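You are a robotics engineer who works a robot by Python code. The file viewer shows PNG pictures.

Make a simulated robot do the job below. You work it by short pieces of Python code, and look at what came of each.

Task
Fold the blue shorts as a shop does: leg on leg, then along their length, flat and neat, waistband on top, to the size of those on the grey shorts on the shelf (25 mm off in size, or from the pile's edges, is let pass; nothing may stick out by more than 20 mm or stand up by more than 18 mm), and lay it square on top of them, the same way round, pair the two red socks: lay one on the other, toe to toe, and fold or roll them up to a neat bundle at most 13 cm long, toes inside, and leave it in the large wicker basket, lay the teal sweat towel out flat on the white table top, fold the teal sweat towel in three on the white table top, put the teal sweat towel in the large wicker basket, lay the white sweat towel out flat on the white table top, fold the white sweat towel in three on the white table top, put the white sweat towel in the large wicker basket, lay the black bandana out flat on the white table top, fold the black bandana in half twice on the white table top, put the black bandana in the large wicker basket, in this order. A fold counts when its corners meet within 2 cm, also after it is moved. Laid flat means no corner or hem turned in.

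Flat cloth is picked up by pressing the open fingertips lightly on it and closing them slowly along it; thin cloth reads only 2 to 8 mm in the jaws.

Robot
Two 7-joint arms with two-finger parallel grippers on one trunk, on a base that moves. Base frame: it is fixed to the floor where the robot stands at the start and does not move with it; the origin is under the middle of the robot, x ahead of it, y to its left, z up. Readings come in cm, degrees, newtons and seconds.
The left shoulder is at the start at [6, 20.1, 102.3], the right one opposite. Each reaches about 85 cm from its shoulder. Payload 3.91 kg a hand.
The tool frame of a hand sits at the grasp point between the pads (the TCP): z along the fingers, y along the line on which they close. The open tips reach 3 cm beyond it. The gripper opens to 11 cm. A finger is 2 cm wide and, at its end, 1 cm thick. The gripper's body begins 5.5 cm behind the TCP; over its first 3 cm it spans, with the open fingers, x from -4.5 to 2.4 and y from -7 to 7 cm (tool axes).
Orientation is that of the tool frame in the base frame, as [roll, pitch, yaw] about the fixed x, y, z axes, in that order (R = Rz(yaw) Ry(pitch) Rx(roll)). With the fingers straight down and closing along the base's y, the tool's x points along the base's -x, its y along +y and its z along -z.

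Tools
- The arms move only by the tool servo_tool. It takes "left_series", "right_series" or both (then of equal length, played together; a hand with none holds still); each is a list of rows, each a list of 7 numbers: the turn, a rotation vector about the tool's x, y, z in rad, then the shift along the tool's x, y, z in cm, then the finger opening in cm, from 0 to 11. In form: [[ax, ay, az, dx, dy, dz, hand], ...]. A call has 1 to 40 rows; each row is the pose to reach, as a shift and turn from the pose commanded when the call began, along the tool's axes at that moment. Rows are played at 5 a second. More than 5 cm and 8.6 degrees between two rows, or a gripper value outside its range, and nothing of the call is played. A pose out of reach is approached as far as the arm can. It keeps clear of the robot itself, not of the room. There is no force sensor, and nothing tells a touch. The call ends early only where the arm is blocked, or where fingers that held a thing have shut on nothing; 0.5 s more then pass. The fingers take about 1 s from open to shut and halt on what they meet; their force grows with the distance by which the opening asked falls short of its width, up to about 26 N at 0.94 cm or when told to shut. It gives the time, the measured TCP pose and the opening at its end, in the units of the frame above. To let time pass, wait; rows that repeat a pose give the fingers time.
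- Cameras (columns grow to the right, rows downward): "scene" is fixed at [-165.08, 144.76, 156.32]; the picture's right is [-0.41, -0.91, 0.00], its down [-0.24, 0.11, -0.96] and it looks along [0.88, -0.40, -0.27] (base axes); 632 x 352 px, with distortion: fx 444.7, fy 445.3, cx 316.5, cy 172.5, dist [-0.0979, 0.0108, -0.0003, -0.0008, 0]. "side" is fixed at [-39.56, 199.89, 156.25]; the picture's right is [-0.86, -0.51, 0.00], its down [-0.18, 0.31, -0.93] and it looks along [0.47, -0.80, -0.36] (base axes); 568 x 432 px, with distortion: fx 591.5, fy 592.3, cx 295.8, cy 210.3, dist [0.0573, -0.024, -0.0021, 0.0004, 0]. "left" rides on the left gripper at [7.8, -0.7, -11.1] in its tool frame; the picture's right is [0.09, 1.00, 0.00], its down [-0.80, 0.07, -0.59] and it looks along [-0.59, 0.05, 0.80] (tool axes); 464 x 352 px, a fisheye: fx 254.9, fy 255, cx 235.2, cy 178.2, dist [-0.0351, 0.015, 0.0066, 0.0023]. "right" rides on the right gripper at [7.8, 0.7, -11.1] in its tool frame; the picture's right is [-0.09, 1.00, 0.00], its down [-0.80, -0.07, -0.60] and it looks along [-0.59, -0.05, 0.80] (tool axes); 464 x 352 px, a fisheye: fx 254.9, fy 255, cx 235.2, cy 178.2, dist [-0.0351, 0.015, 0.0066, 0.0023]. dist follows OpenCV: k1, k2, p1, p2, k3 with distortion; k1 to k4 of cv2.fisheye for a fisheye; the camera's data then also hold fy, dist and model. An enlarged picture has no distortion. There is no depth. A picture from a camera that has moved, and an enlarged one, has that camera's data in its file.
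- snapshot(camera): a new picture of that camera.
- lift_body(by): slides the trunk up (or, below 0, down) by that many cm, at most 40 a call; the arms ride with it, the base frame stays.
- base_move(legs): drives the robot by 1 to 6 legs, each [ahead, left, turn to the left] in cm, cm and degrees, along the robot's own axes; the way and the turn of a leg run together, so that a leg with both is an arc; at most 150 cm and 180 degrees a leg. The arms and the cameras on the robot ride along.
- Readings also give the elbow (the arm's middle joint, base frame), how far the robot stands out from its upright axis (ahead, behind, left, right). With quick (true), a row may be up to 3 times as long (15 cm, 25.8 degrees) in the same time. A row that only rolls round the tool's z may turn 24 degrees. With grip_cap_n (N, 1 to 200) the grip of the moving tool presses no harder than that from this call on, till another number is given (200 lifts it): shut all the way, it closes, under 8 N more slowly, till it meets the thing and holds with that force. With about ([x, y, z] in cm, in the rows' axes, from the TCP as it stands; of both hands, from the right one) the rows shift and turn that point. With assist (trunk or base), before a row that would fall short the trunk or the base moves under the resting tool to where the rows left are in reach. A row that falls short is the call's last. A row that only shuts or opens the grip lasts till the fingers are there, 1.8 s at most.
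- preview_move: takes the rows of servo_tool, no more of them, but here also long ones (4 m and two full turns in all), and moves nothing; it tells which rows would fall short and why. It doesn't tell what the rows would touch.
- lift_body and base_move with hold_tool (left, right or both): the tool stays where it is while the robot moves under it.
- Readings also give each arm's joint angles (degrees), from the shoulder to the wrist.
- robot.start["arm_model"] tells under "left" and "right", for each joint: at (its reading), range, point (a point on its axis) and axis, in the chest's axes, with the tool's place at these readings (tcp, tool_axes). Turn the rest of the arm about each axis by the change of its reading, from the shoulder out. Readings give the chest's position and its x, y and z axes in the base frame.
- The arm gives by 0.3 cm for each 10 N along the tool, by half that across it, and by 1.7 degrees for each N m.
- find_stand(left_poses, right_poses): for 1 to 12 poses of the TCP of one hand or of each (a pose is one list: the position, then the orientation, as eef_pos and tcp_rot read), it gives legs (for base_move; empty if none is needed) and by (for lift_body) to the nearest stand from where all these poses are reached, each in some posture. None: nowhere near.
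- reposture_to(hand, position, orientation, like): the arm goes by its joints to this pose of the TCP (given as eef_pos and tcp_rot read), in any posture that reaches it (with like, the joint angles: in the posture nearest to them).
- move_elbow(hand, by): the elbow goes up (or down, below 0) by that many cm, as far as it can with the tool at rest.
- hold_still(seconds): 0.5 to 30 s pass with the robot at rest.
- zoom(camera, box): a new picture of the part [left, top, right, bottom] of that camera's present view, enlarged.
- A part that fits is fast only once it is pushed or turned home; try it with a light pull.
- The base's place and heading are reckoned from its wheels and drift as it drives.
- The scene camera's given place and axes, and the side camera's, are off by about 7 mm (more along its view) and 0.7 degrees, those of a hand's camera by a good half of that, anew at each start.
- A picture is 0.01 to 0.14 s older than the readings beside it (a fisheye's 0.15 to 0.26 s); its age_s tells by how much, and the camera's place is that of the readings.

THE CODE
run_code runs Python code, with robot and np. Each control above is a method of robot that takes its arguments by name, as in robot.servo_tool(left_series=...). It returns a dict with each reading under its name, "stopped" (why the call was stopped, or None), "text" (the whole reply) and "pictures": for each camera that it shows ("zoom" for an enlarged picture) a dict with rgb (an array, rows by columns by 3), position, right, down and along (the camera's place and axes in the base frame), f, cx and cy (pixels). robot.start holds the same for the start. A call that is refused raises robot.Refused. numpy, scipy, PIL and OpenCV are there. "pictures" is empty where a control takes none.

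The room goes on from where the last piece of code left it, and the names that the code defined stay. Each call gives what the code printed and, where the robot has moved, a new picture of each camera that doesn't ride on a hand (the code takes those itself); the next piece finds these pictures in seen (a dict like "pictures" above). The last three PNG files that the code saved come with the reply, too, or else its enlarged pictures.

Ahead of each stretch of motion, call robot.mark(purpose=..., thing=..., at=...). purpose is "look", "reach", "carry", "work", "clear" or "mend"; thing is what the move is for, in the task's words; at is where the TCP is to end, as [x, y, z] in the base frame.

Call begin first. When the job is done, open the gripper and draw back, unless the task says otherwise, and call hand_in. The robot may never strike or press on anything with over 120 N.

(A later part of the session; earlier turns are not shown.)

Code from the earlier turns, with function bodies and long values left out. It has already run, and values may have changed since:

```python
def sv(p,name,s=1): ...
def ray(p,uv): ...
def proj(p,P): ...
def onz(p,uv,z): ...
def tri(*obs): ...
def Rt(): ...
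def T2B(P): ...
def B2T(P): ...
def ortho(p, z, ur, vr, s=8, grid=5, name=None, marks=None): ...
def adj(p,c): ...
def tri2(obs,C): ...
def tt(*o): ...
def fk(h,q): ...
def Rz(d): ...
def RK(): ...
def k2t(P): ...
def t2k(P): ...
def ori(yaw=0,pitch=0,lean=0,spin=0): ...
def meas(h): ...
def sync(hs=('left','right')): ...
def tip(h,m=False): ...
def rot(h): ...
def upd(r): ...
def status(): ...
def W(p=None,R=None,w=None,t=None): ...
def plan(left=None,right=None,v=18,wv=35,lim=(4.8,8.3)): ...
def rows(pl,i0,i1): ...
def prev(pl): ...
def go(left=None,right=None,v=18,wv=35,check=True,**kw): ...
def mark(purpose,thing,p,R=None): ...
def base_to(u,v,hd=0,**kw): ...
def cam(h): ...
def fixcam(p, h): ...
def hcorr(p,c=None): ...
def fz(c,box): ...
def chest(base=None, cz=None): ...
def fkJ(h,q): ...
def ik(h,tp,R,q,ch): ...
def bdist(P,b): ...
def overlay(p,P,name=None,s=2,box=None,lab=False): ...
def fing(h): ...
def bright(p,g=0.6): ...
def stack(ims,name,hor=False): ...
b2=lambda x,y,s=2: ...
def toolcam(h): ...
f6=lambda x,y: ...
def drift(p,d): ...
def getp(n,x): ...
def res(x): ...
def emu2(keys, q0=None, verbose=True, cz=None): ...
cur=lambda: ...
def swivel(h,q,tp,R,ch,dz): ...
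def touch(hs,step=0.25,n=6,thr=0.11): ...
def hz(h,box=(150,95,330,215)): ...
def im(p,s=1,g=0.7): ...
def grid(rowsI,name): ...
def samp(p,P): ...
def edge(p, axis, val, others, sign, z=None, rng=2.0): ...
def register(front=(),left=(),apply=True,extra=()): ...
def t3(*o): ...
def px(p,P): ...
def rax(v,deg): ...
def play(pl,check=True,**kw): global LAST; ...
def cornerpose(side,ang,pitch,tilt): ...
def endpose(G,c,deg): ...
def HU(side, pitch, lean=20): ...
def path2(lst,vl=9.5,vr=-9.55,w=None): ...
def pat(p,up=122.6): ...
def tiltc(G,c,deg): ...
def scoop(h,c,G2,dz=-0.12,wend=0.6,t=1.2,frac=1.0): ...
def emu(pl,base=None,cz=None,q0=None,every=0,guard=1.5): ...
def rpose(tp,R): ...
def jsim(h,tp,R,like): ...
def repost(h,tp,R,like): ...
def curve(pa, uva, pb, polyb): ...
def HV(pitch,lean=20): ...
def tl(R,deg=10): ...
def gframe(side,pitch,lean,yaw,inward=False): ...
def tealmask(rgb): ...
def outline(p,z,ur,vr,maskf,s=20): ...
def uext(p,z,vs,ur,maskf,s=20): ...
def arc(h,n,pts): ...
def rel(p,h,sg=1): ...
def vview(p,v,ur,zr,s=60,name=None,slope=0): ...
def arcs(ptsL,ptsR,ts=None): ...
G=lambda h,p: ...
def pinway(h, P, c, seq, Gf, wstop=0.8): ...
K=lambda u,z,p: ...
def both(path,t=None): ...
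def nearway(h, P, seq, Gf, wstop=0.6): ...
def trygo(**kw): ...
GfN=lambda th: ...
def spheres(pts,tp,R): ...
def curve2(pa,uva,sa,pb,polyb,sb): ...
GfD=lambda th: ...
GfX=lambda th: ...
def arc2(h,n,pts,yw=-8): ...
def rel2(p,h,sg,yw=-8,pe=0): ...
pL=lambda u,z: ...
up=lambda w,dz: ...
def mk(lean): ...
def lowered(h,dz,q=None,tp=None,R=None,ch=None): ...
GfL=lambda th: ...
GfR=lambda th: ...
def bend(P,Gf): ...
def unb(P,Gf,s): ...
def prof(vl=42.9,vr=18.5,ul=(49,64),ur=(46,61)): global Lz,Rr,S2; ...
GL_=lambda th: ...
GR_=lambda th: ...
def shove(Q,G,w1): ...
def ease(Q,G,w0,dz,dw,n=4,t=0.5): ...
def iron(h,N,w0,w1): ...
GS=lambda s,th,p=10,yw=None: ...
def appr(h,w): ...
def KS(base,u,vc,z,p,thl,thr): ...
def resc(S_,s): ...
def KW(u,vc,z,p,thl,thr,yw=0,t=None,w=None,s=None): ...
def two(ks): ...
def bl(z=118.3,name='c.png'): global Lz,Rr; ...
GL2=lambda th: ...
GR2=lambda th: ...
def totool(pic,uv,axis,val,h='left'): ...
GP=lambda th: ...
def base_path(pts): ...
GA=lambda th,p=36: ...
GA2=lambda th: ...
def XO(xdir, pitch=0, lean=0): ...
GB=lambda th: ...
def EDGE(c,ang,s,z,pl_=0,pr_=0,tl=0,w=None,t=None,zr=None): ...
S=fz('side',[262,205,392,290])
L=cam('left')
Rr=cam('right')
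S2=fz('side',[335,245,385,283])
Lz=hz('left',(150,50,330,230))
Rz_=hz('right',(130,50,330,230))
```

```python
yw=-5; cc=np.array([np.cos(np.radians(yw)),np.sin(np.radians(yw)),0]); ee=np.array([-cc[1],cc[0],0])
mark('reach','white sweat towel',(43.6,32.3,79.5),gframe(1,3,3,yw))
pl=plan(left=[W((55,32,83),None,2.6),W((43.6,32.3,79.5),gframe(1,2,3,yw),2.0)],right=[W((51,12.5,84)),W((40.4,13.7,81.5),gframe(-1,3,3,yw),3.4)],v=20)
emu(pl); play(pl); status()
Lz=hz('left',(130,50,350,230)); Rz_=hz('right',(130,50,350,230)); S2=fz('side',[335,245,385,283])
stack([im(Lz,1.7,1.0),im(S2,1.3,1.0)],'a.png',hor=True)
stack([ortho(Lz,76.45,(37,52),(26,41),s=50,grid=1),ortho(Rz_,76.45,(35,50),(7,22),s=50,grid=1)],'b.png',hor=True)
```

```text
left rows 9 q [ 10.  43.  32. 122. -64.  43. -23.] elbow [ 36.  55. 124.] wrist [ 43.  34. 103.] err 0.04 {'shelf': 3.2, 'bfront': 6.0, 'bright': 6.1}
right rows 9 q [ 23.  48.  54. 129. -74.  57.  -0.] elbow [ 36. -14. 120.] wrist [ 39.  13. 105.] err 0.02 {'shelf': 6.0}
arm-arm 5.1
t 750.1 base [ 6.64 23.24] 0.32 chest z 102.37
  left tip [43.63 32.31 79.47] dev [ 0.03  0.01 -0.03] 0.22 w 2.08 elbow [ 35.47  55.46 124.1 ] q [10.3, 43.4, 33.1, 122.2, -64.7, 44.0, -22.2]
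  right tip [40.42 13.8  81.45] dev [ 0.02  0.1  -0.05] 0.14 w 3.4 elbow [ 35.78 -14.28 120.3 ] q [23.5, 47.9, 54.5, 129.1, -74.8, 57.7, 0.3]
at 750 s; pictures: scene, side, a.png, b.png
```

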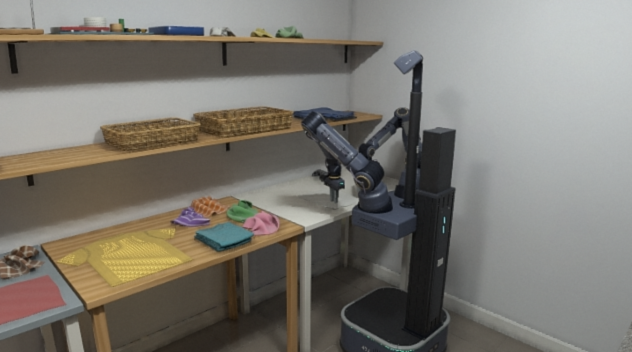

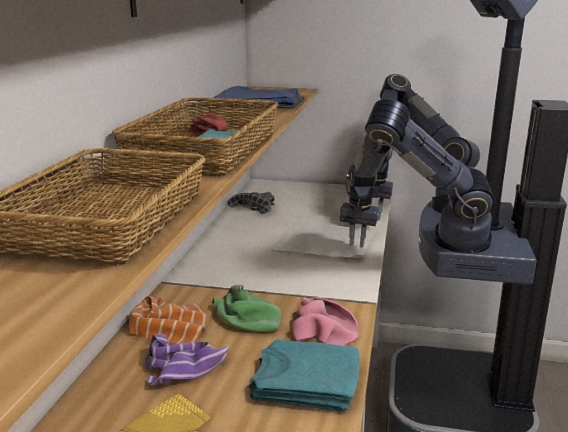

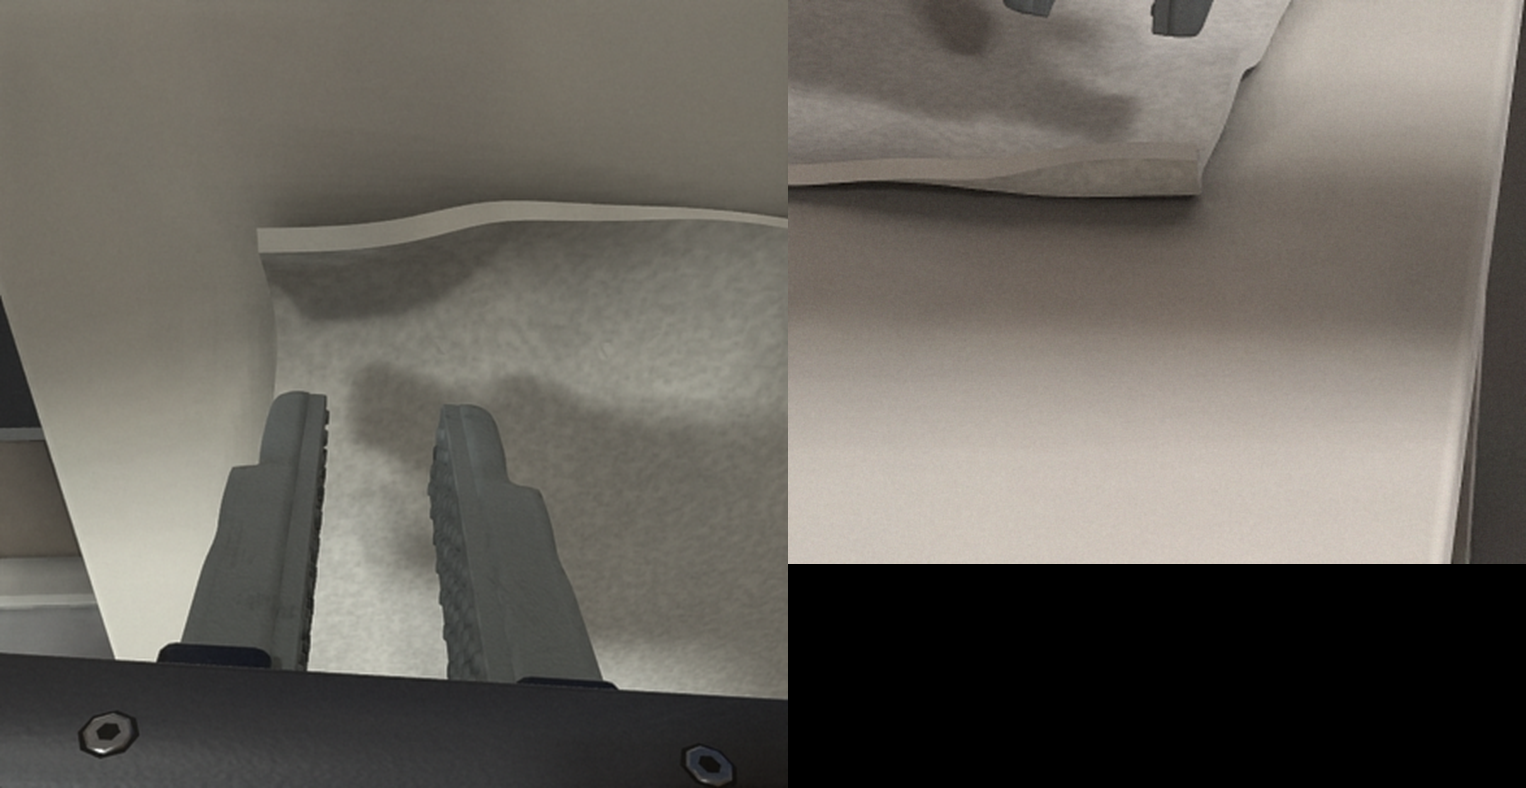

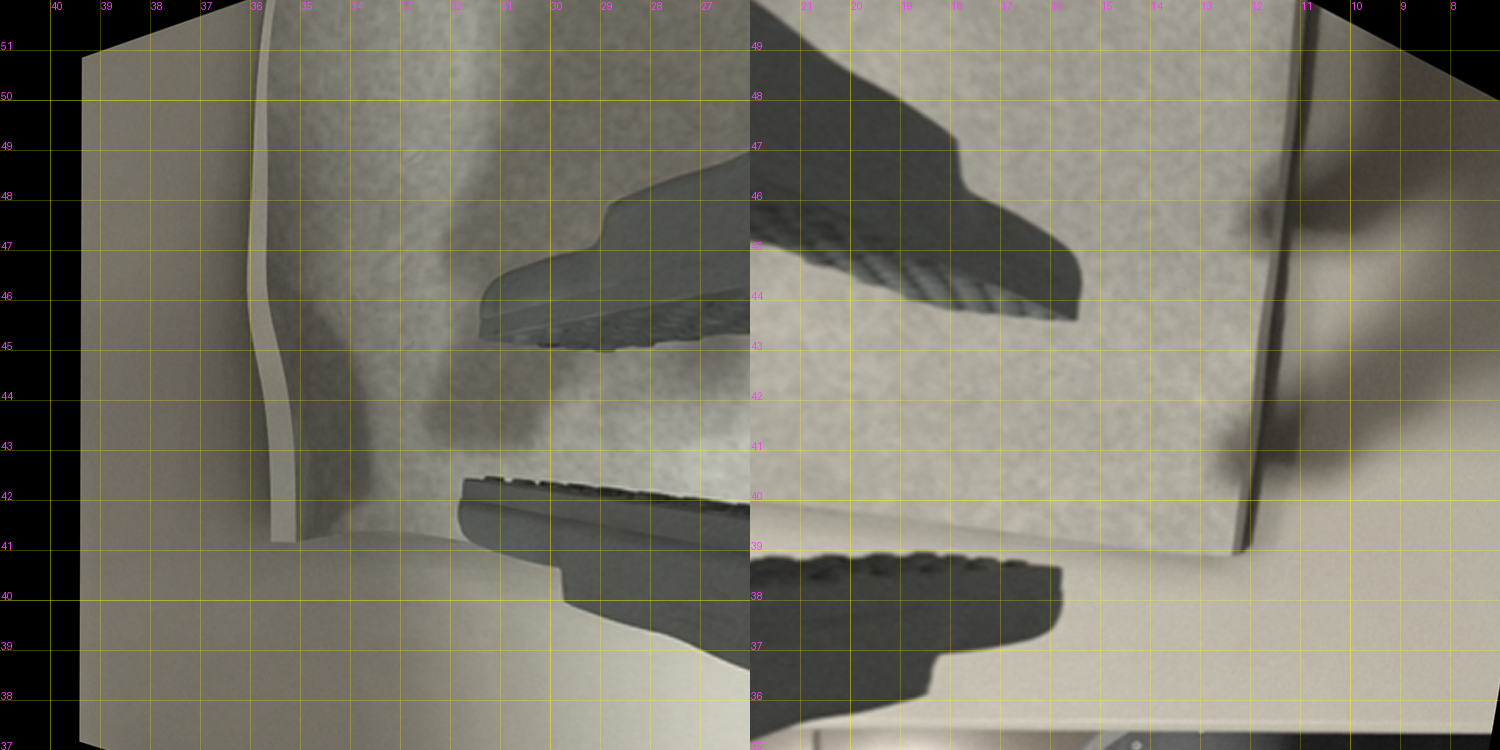

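```python
mark('work','white sweat towel',(43.4,36.0,76.3),gframe(1,0,3,yw))
go(left=[W((43.3,34.0,77.4),gframe(1,0,3,yw),t=.6),W((43.35,35.4,76.9),t=.5),W((43.4,35.95,76.32),t=.6),W(t=.4)])
mark('clear','white sweat towel',(42.4,35.2,81.5),gframe(1,3,3,yw))
go(left=[W((43.4,35.95,78),t=.5),W((42.4,35.2,81.5),gframe(1,3,3,yw),3.4,.7)]); status()
Lz=hz('left',(130,50,350,230)); S2=fz('side',[335,245,385,283]); S=fz('side',[262,205,392,290])
stack([im(Lz,1.7,1.0),im(S2,1.3,1.0)],'a.png',hor=True); im(S,1.5,1.0).save('c.png')
stack([ortho(Lz,76.45,(37,52),(26,41),s=50,grid=1)],'b.png',hor=True)
```

```text
t 755.0 base [ 6.64 23.24] 0.32 chest z 102.42
  left tip [42.43 35.25 81.45] dev [ 0.03  0.05 -0.05] 0.31 w 3.28 elbow [ 31.97  57.74 125.9 ] q [16.3, 36.8, 36.0, 126.3, -61.7, 43.8, -27.5]
  right tip [40.5  13.79 81.49] dev [ 0.1   0.09 -0.01] 0.15 w 3.4 elbow [ 35.78 -14.28 120.3 ] q [23.6, 47.9, 54.5, 128.9, -74.8, 57.8, 0.1]
at 755 s; pictures: scene, side, a.png, c.png, b.png
```

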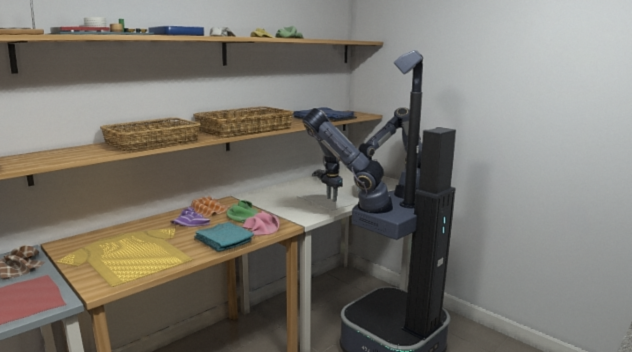

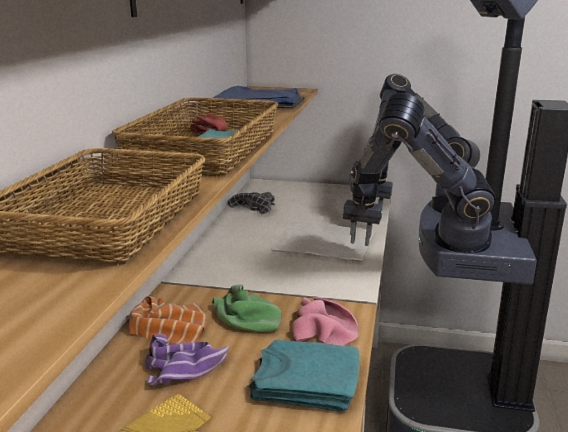

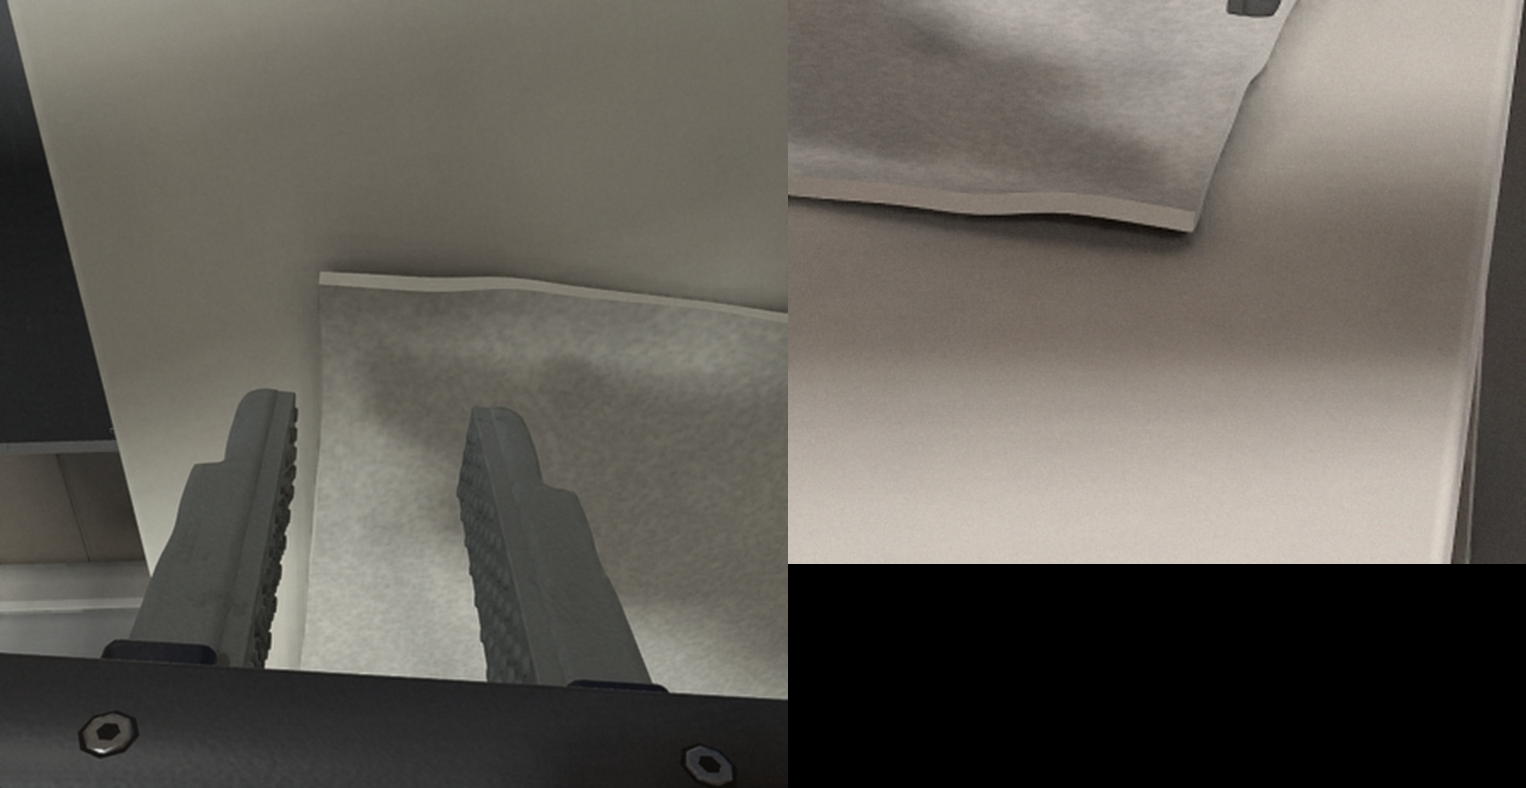

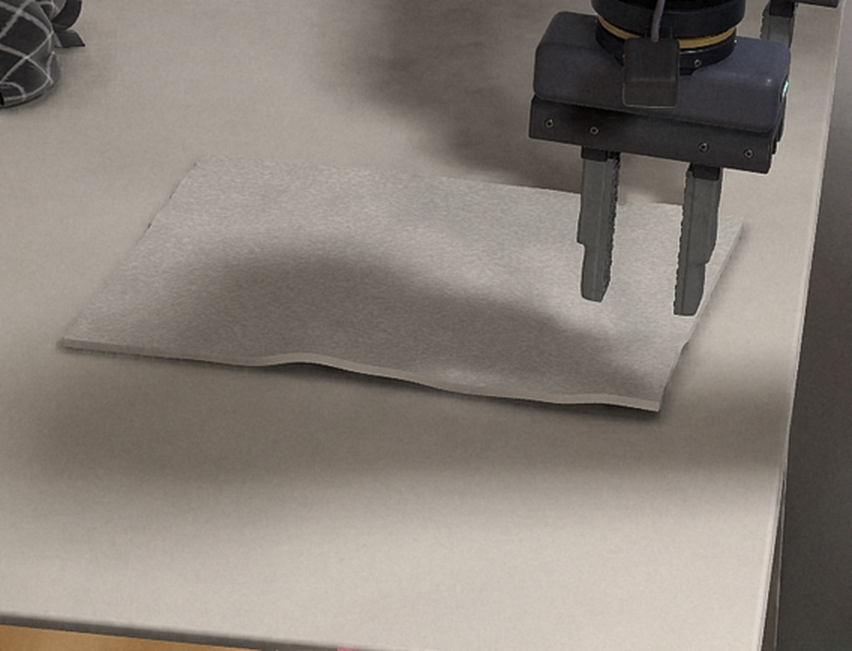

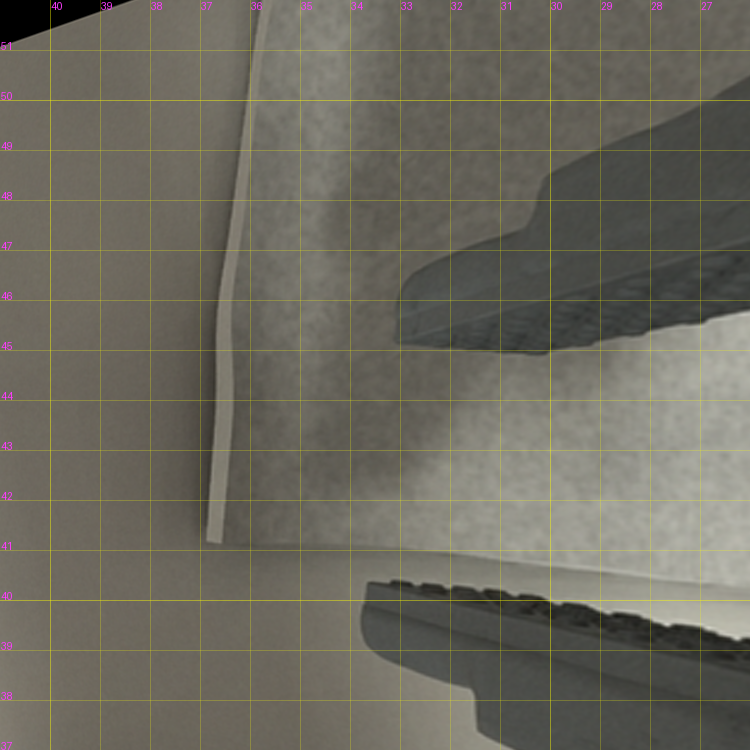

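```python
upd(robot.hold_still(seconds=1.5))
NL=np.array([41.15,36.75,0]);NR=np.array([38.9,12.3,0]);FL=np.array([70.65,34.35,0]);FR=np.array([68.7,9.65,0])
PL=NL+2.5*cc-1.6*ee+[0,0,76.3]; PR=NR+2.5*cc+1.6*ee+[0,0,76.3]
seq=[(-2.5,3.4,.9),(-3,2.5,.4),(-3,1.7,.5),(-3,.8,.4),(-3,0,.5)]
wl=pinway('left',PL,-cc,seq,lambda th:gframe(1,-th,3,yw),wstop=.6); wr=pinway('right',PR,-cc,seq,lambda th:gframe(-1,-th,3,yw),wstop=.6)
mark('reach','white sweat towel',wl[-1]['p'],wl[-1]['R'])
pre=lambda w:W(w['p']+[0,0,1.5],w['R'],w['w'],.6)
pl=plan(left=[pre(wl[0])]+wl+[W(t=.4)],right=[pre(wr[0])]+wr+[W(t=.4)]); emu(pl); 
try: play(pl)
except RuntimeError as e: print(e)
status()
Lz=hz('left',(150,95,330,215)); Rz_=hz('right',(150,95,330,215)); S2=fz('side',[335,245,385,283])
stack([im(Lz,1.7,1.0),im(Rz_,1.7,1.0)],'a.png',hor=True); im(S2,1.3,1.0).save('b.png')
```

```text
left rows 21 q [ 14.  46.  28. 125. -74.  39. -19.] elbow [ 36.  56. 123.] wrist [ 42.  36. 100.] err 0.05 {}
right rows 21 q [ 22.  56.  46. 127. -86.  55.   5.] elbow [ 39. -14. 117.] wrist [ 40.  13. 100.] err 0.05 {}
arm-arm 7.3
t 761.8 base [ 6.64 23.24] 0.32 chest z 102.36
  left tip [43.29 35.02 76.51] dev [0.08 0.06 0.22] 0.46 w 0.43 elbow [ 35.81  56.29 123.1 ] q [12.7, 44.9, 28.1, 124.7, -73.0, 38.8, -19.8]
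  right tip [41.28 13.83 76.38] dev [0.05 0.13 0.09] 0.17 w 0.38 elbow [ 38.58 -13.47 116.7 ] q [22.1, 55.6, 46.3, 127.3, -85.5, 54.6, 4.6]
at 762 s; pictures: scene, side, a.png, b.png
```

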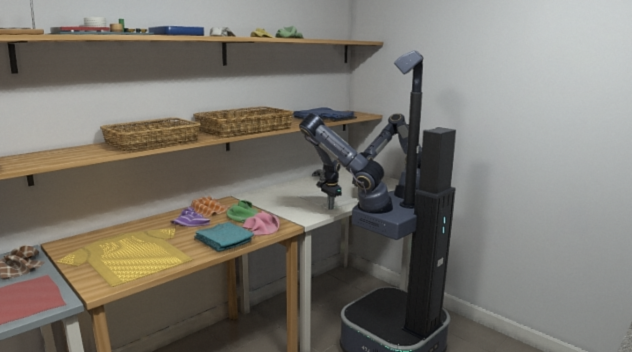

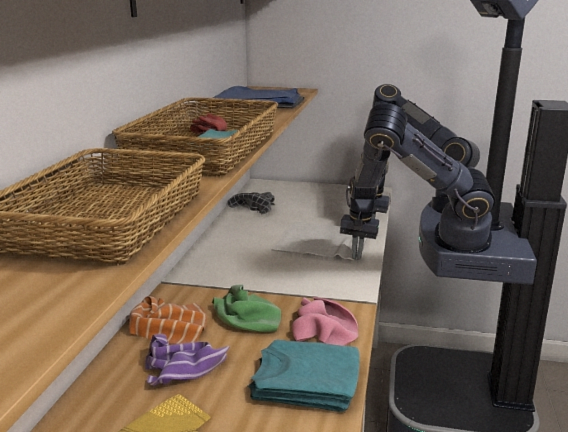

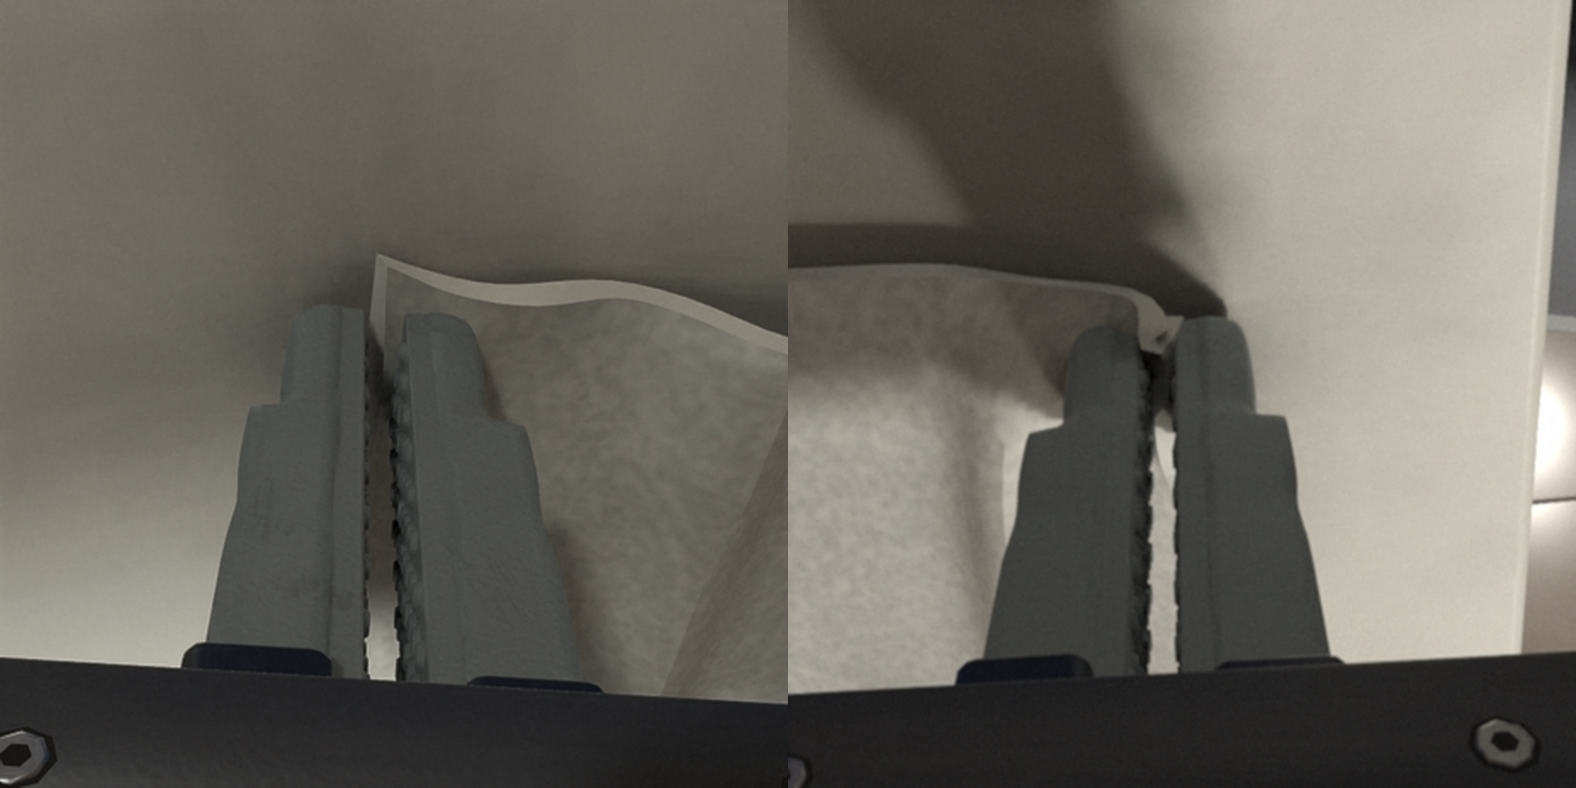

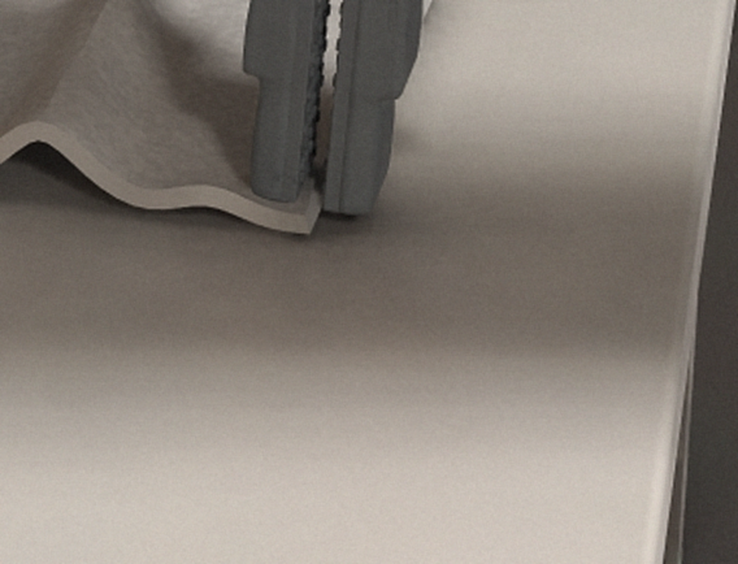

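```python
Lz=hz('left',(205,120,275,190)); Rz_=hz('right',(200,125,270,195)); S=fz('side',[300,225,385,283])
stack([im(Lz,1.7,0.7),im(Rz_,1.7,0.7)],'a.png',hor=True); im(S,1.8,1.0).save('b.png')
```

```text
at 762 s; pictures: a.png, b.png
```

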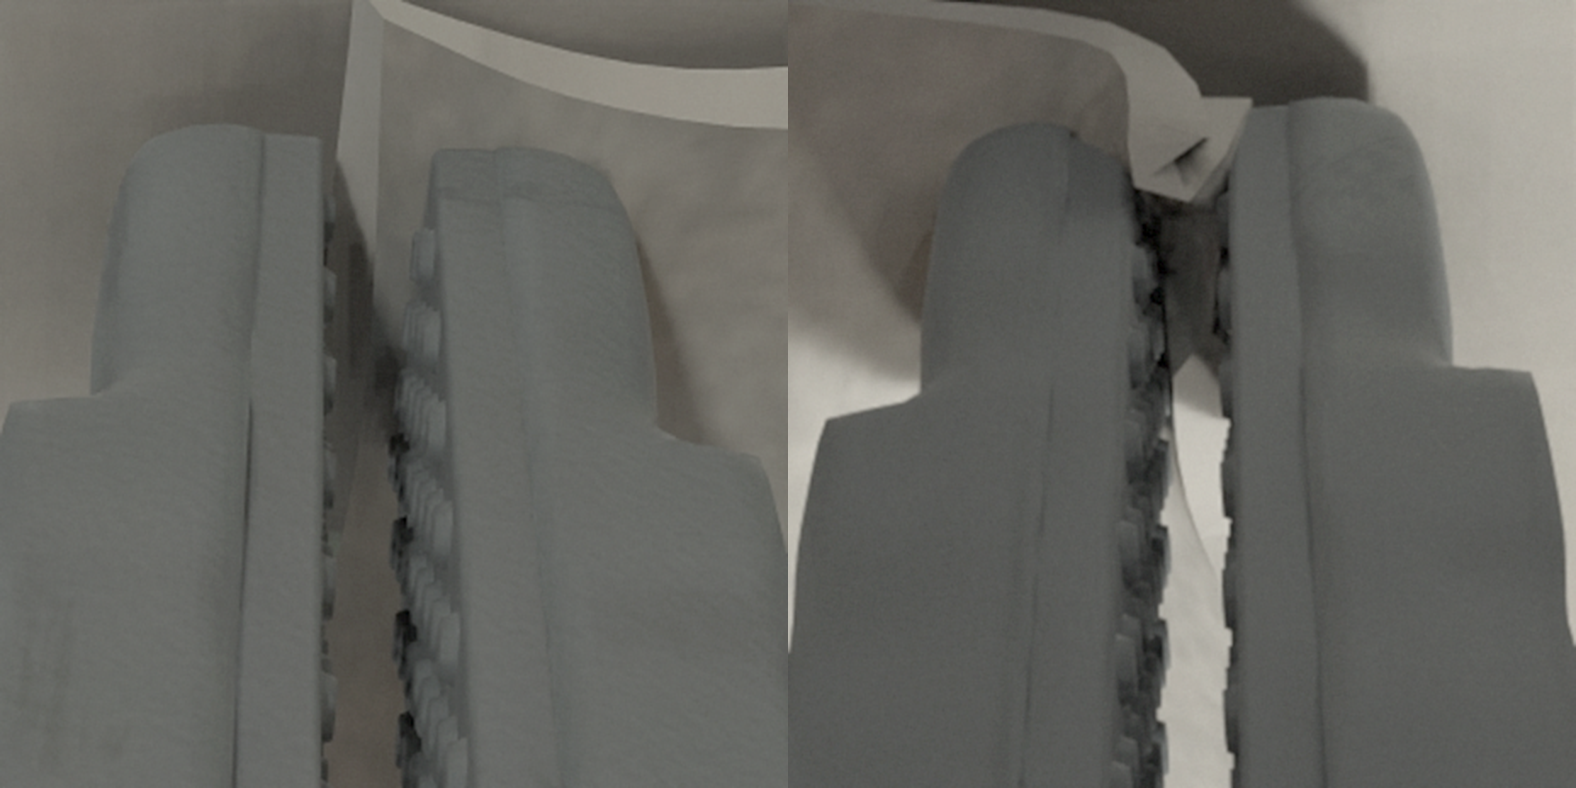

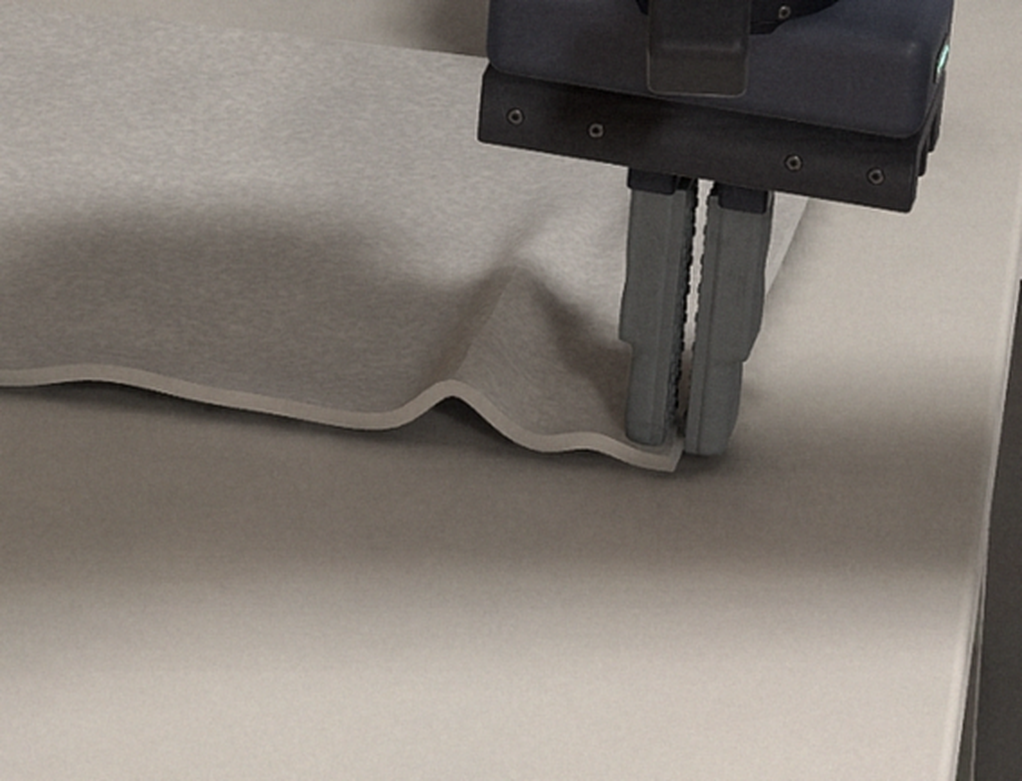

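```python
nL=NL+9.6*cc-1.6*ee+[0,0,76]; nR=NR+9.7*cc+1.6*ee+[0,0,76]
mark('work','white sweat towel',nL-7.6*cc+[0,0,2.6],gframe(1,12,3,yw))
trygo(left=arc2('left',nL,[(-7.9,2.6,12)],yw),right=arc2('right',nR,[(-7.6,2.6,12)],yw),v=4); status()
Lz=hz('left',(150,95,330,215)); Rz_=hz('right',(150,95,330,215)); S=fz('side',[300,225,385,283])
stack([im(Lz,1.7,.8),im(Rz_,1.7,.8)],'a.png',hor=True); im(S,1.8,1.0).save('b.png')
```

```text
t 763.4 base [ 6.64 23.24] 0.32 chest z 102.35
  left tip [42.79 35.03 78.59] dev [ 0.09  0.02 -0.01] 0.42 w 0.26 elbow [ 33.35  55.56 126.  ] q [9.7, 38.4, 26.0, 132.7, -86.8, 33.2, -4.4]
  right tip [41.25 13.8  78.56] dev [ 0.12  0.09 -0.04] 0.14 w 0.37 elbow [ 37.57 -12.52 119.5 ] q [19.1, 50.9, 47.0, 134.1, -94.9, 54.8, 16.9]
at 763 s; pictures: scene, side, a.png, b.png
```

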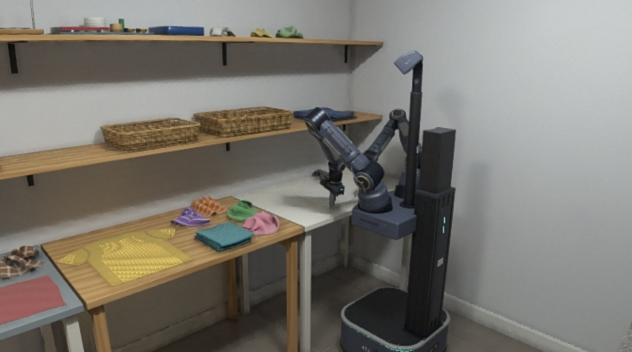

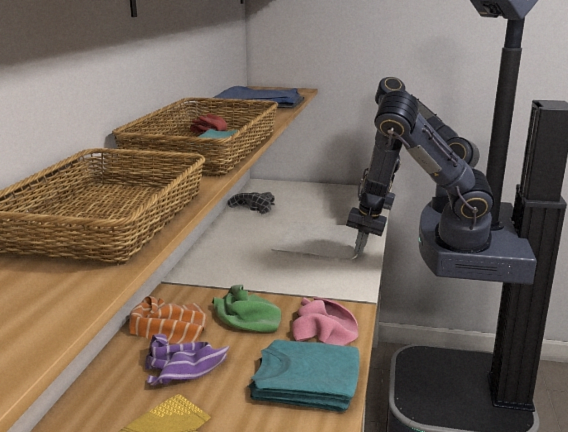

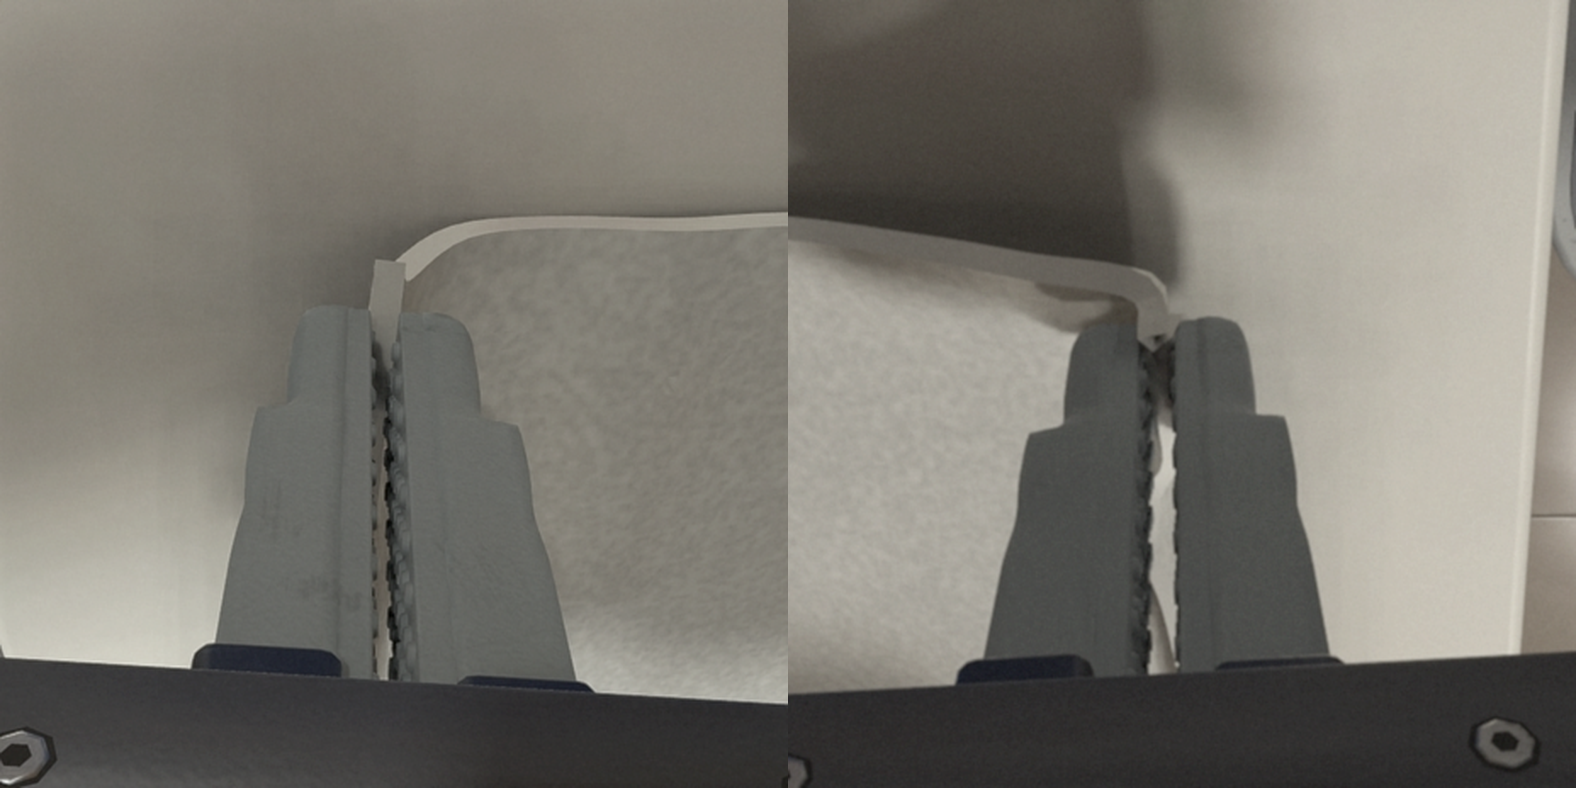

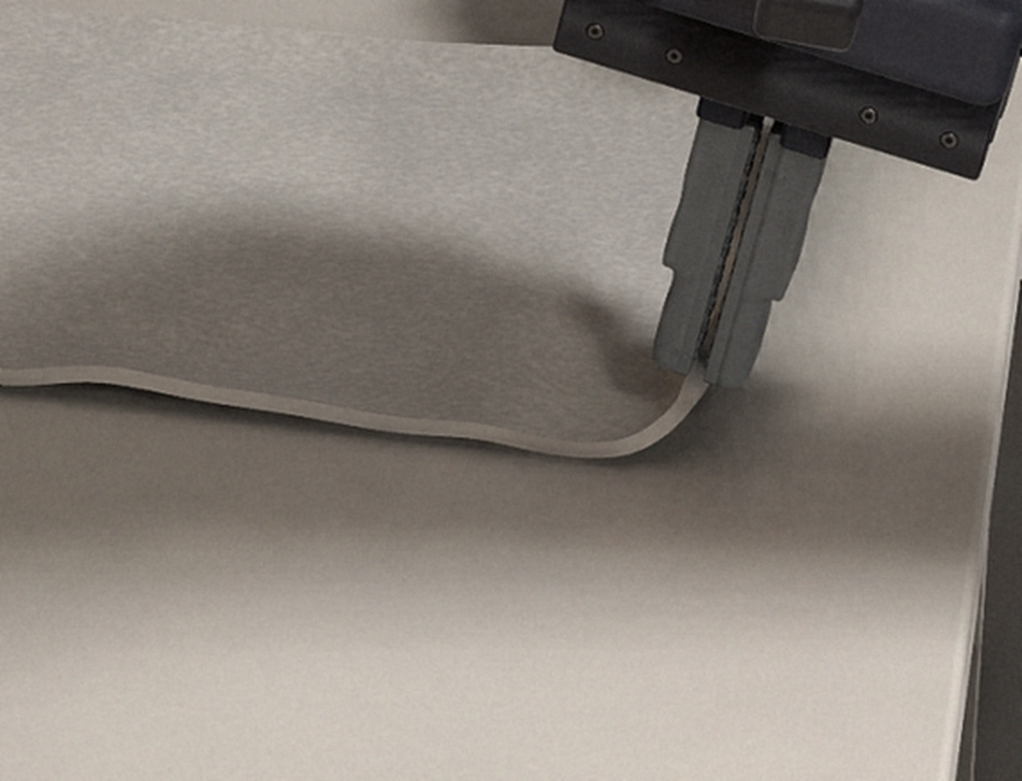

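```python
al=arc2('left',nL,[(-6.0,6.5,12),(-2,8.8,0),(2.4,8.5,-15),(5.9,6.0,-28)],yw); ar=arc2('right',nR,[(-5.4,6.0,12),(-1.8,7.9,0),(2.1,7.5,-15),(5.0,5.4,-28)],yw)
mark('work','white sweat towel',al[-1]['p'],al[-1]['R'])
pl=plan(left=al,right=ar,v=8,wv=25); emu(pl)
try: play(pl)
except RuntimeError as e: print(e)
status()
def prof(vl,vr,ul,ur,box=[275,228,365,288]):
    global S2,Rr,Lz
    S2=fz('side',box); A=vview(S2,vl,ul,(75,83),s=55,slope=-0.085)
    Rr=hz('right',(90,40,390,265)); Lz=hz('left',(90,40,390,265)); B=vview(Rr,vr,ur,(75,83),s=55,slope=-0.085); stack([A,B],'a.png')
    stack([im(Lz,1.6,.9),im(Rr,1.6,.9)],'b.png',hor=True)
prof(35.3,10.7,(47,73),(45,71))
```

```text
left rows 14 q [  7.  67.  34.  63. -39.  93. -61.] elbow [ 44.  51. 113.] wrist [ 67.  34. 103.] err 0.03 {'shelf': 3.0, 'bfront': 5.7, 'bright': 5.7}
right rows 14 q [ 18.  70.  51.  73. -48.  92. -43.] elbow [ 43. -11. 110.] wrist [ 65.  10. 102.] err 0.04 {'shelf': 4.9}
arm-arm 7.3
t 766.7 base [ 6.64 23.24] 0.32 chest z 102.44
  left tip [56.5  33.78 81.94] dev [ 0.05 -0.03 -0.06] 0.14 w 0.25 elbow [ 43.47  51.24 113.6 ] q [6.8, 67.0, 33.1, 63.2, -38.3, 92.6, -60.9]
  right tip [53.75 12.6  81.35] dev [ 0.06 -0.01 -0.05] 0.3 w 0.36 elbow [ 42.68 -10.82 109.9 ] q [19.1, 69.7, 51.4, 73.6, -49.0, 92.0, -42.3]
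at 767 s; pictures: scene, side, a.png, b.png
```

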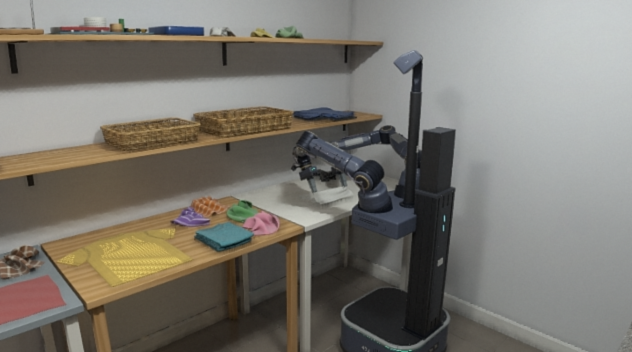

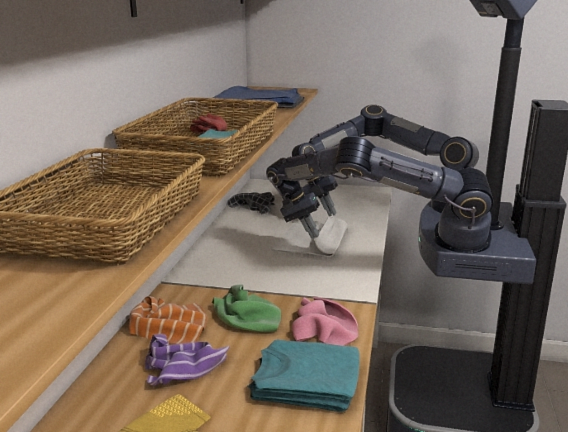

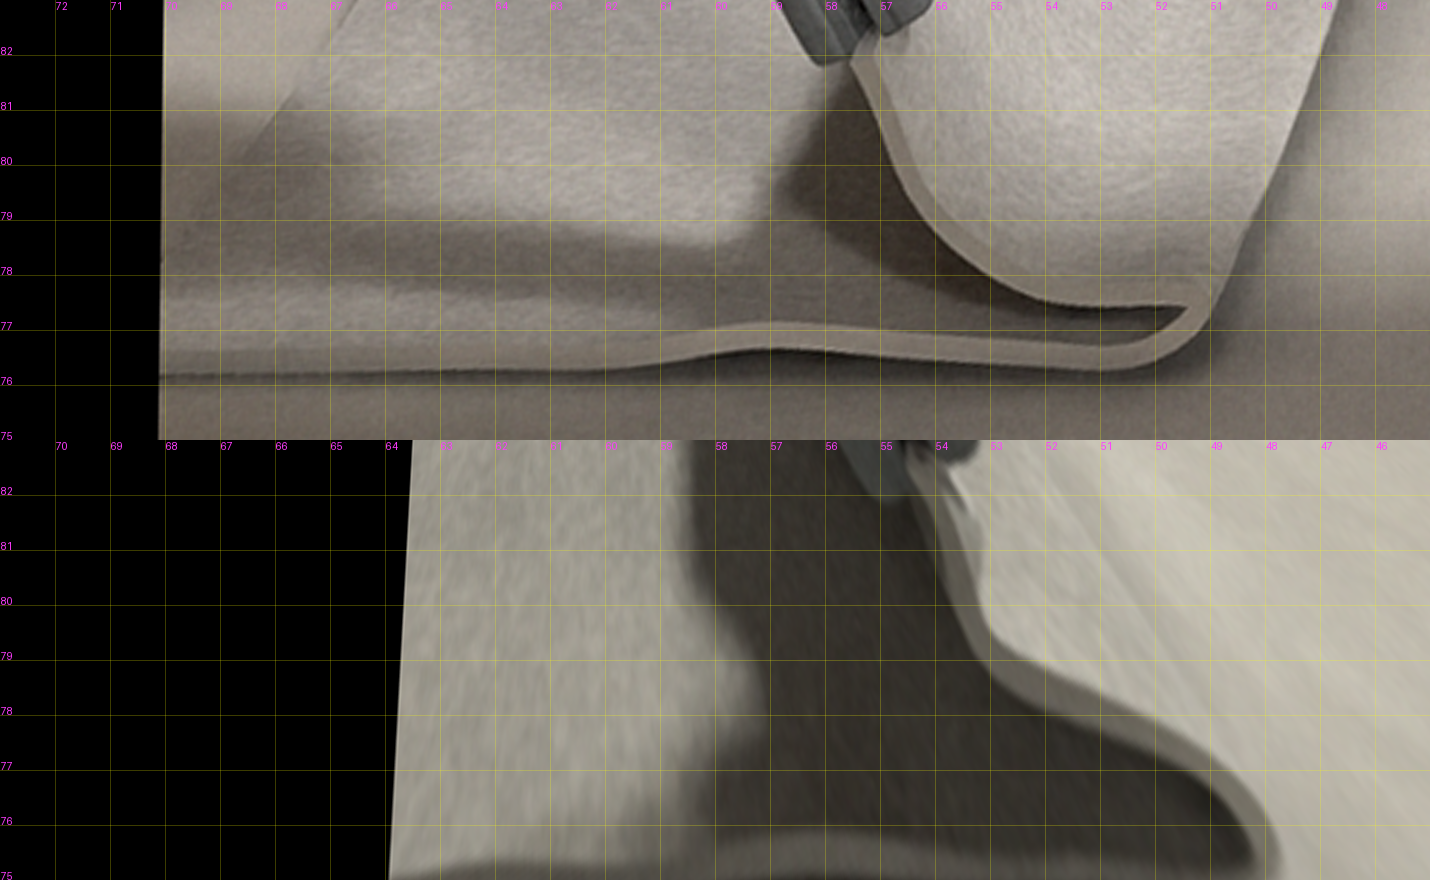

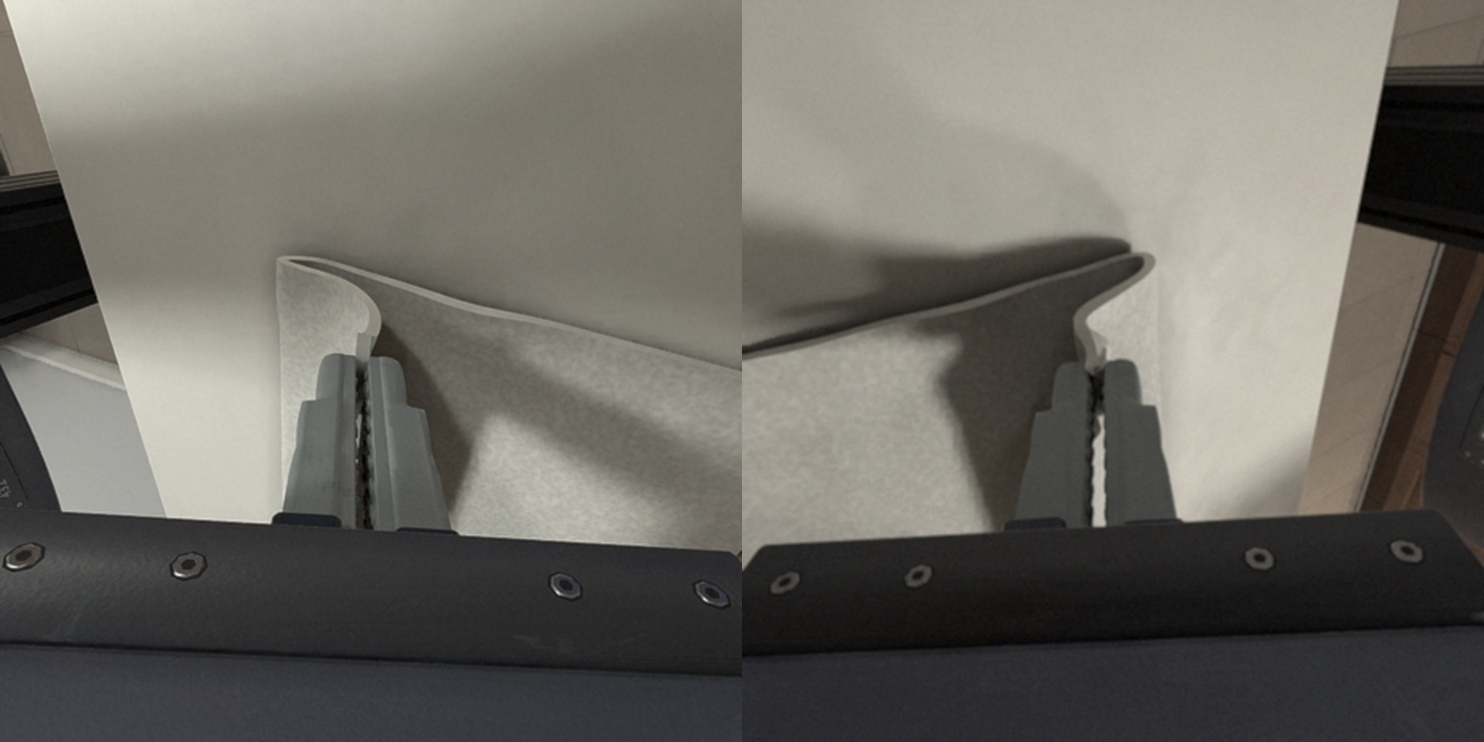

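```python
L=cam('left'); R_=cam('right')
stack([ortho(L,76.45,(46,74),(28,40),s=36,grid=1),ortho(R_,76.45,(44,72),(6,18),s=36,grid=1)],'a.png',hor=True)
stack([vview(Rr,v_,(45,62),(75,83),s=55,slope=-0.085) for v_ in (10.7,11.2)],'b.png')
print(B2T(R_['position']),B2T(L['position']))
```

```text
[58.75  3.46 93.78] [62.64 41.54 93.9 ]
at 767 s; pictures: a.png, b.png
```

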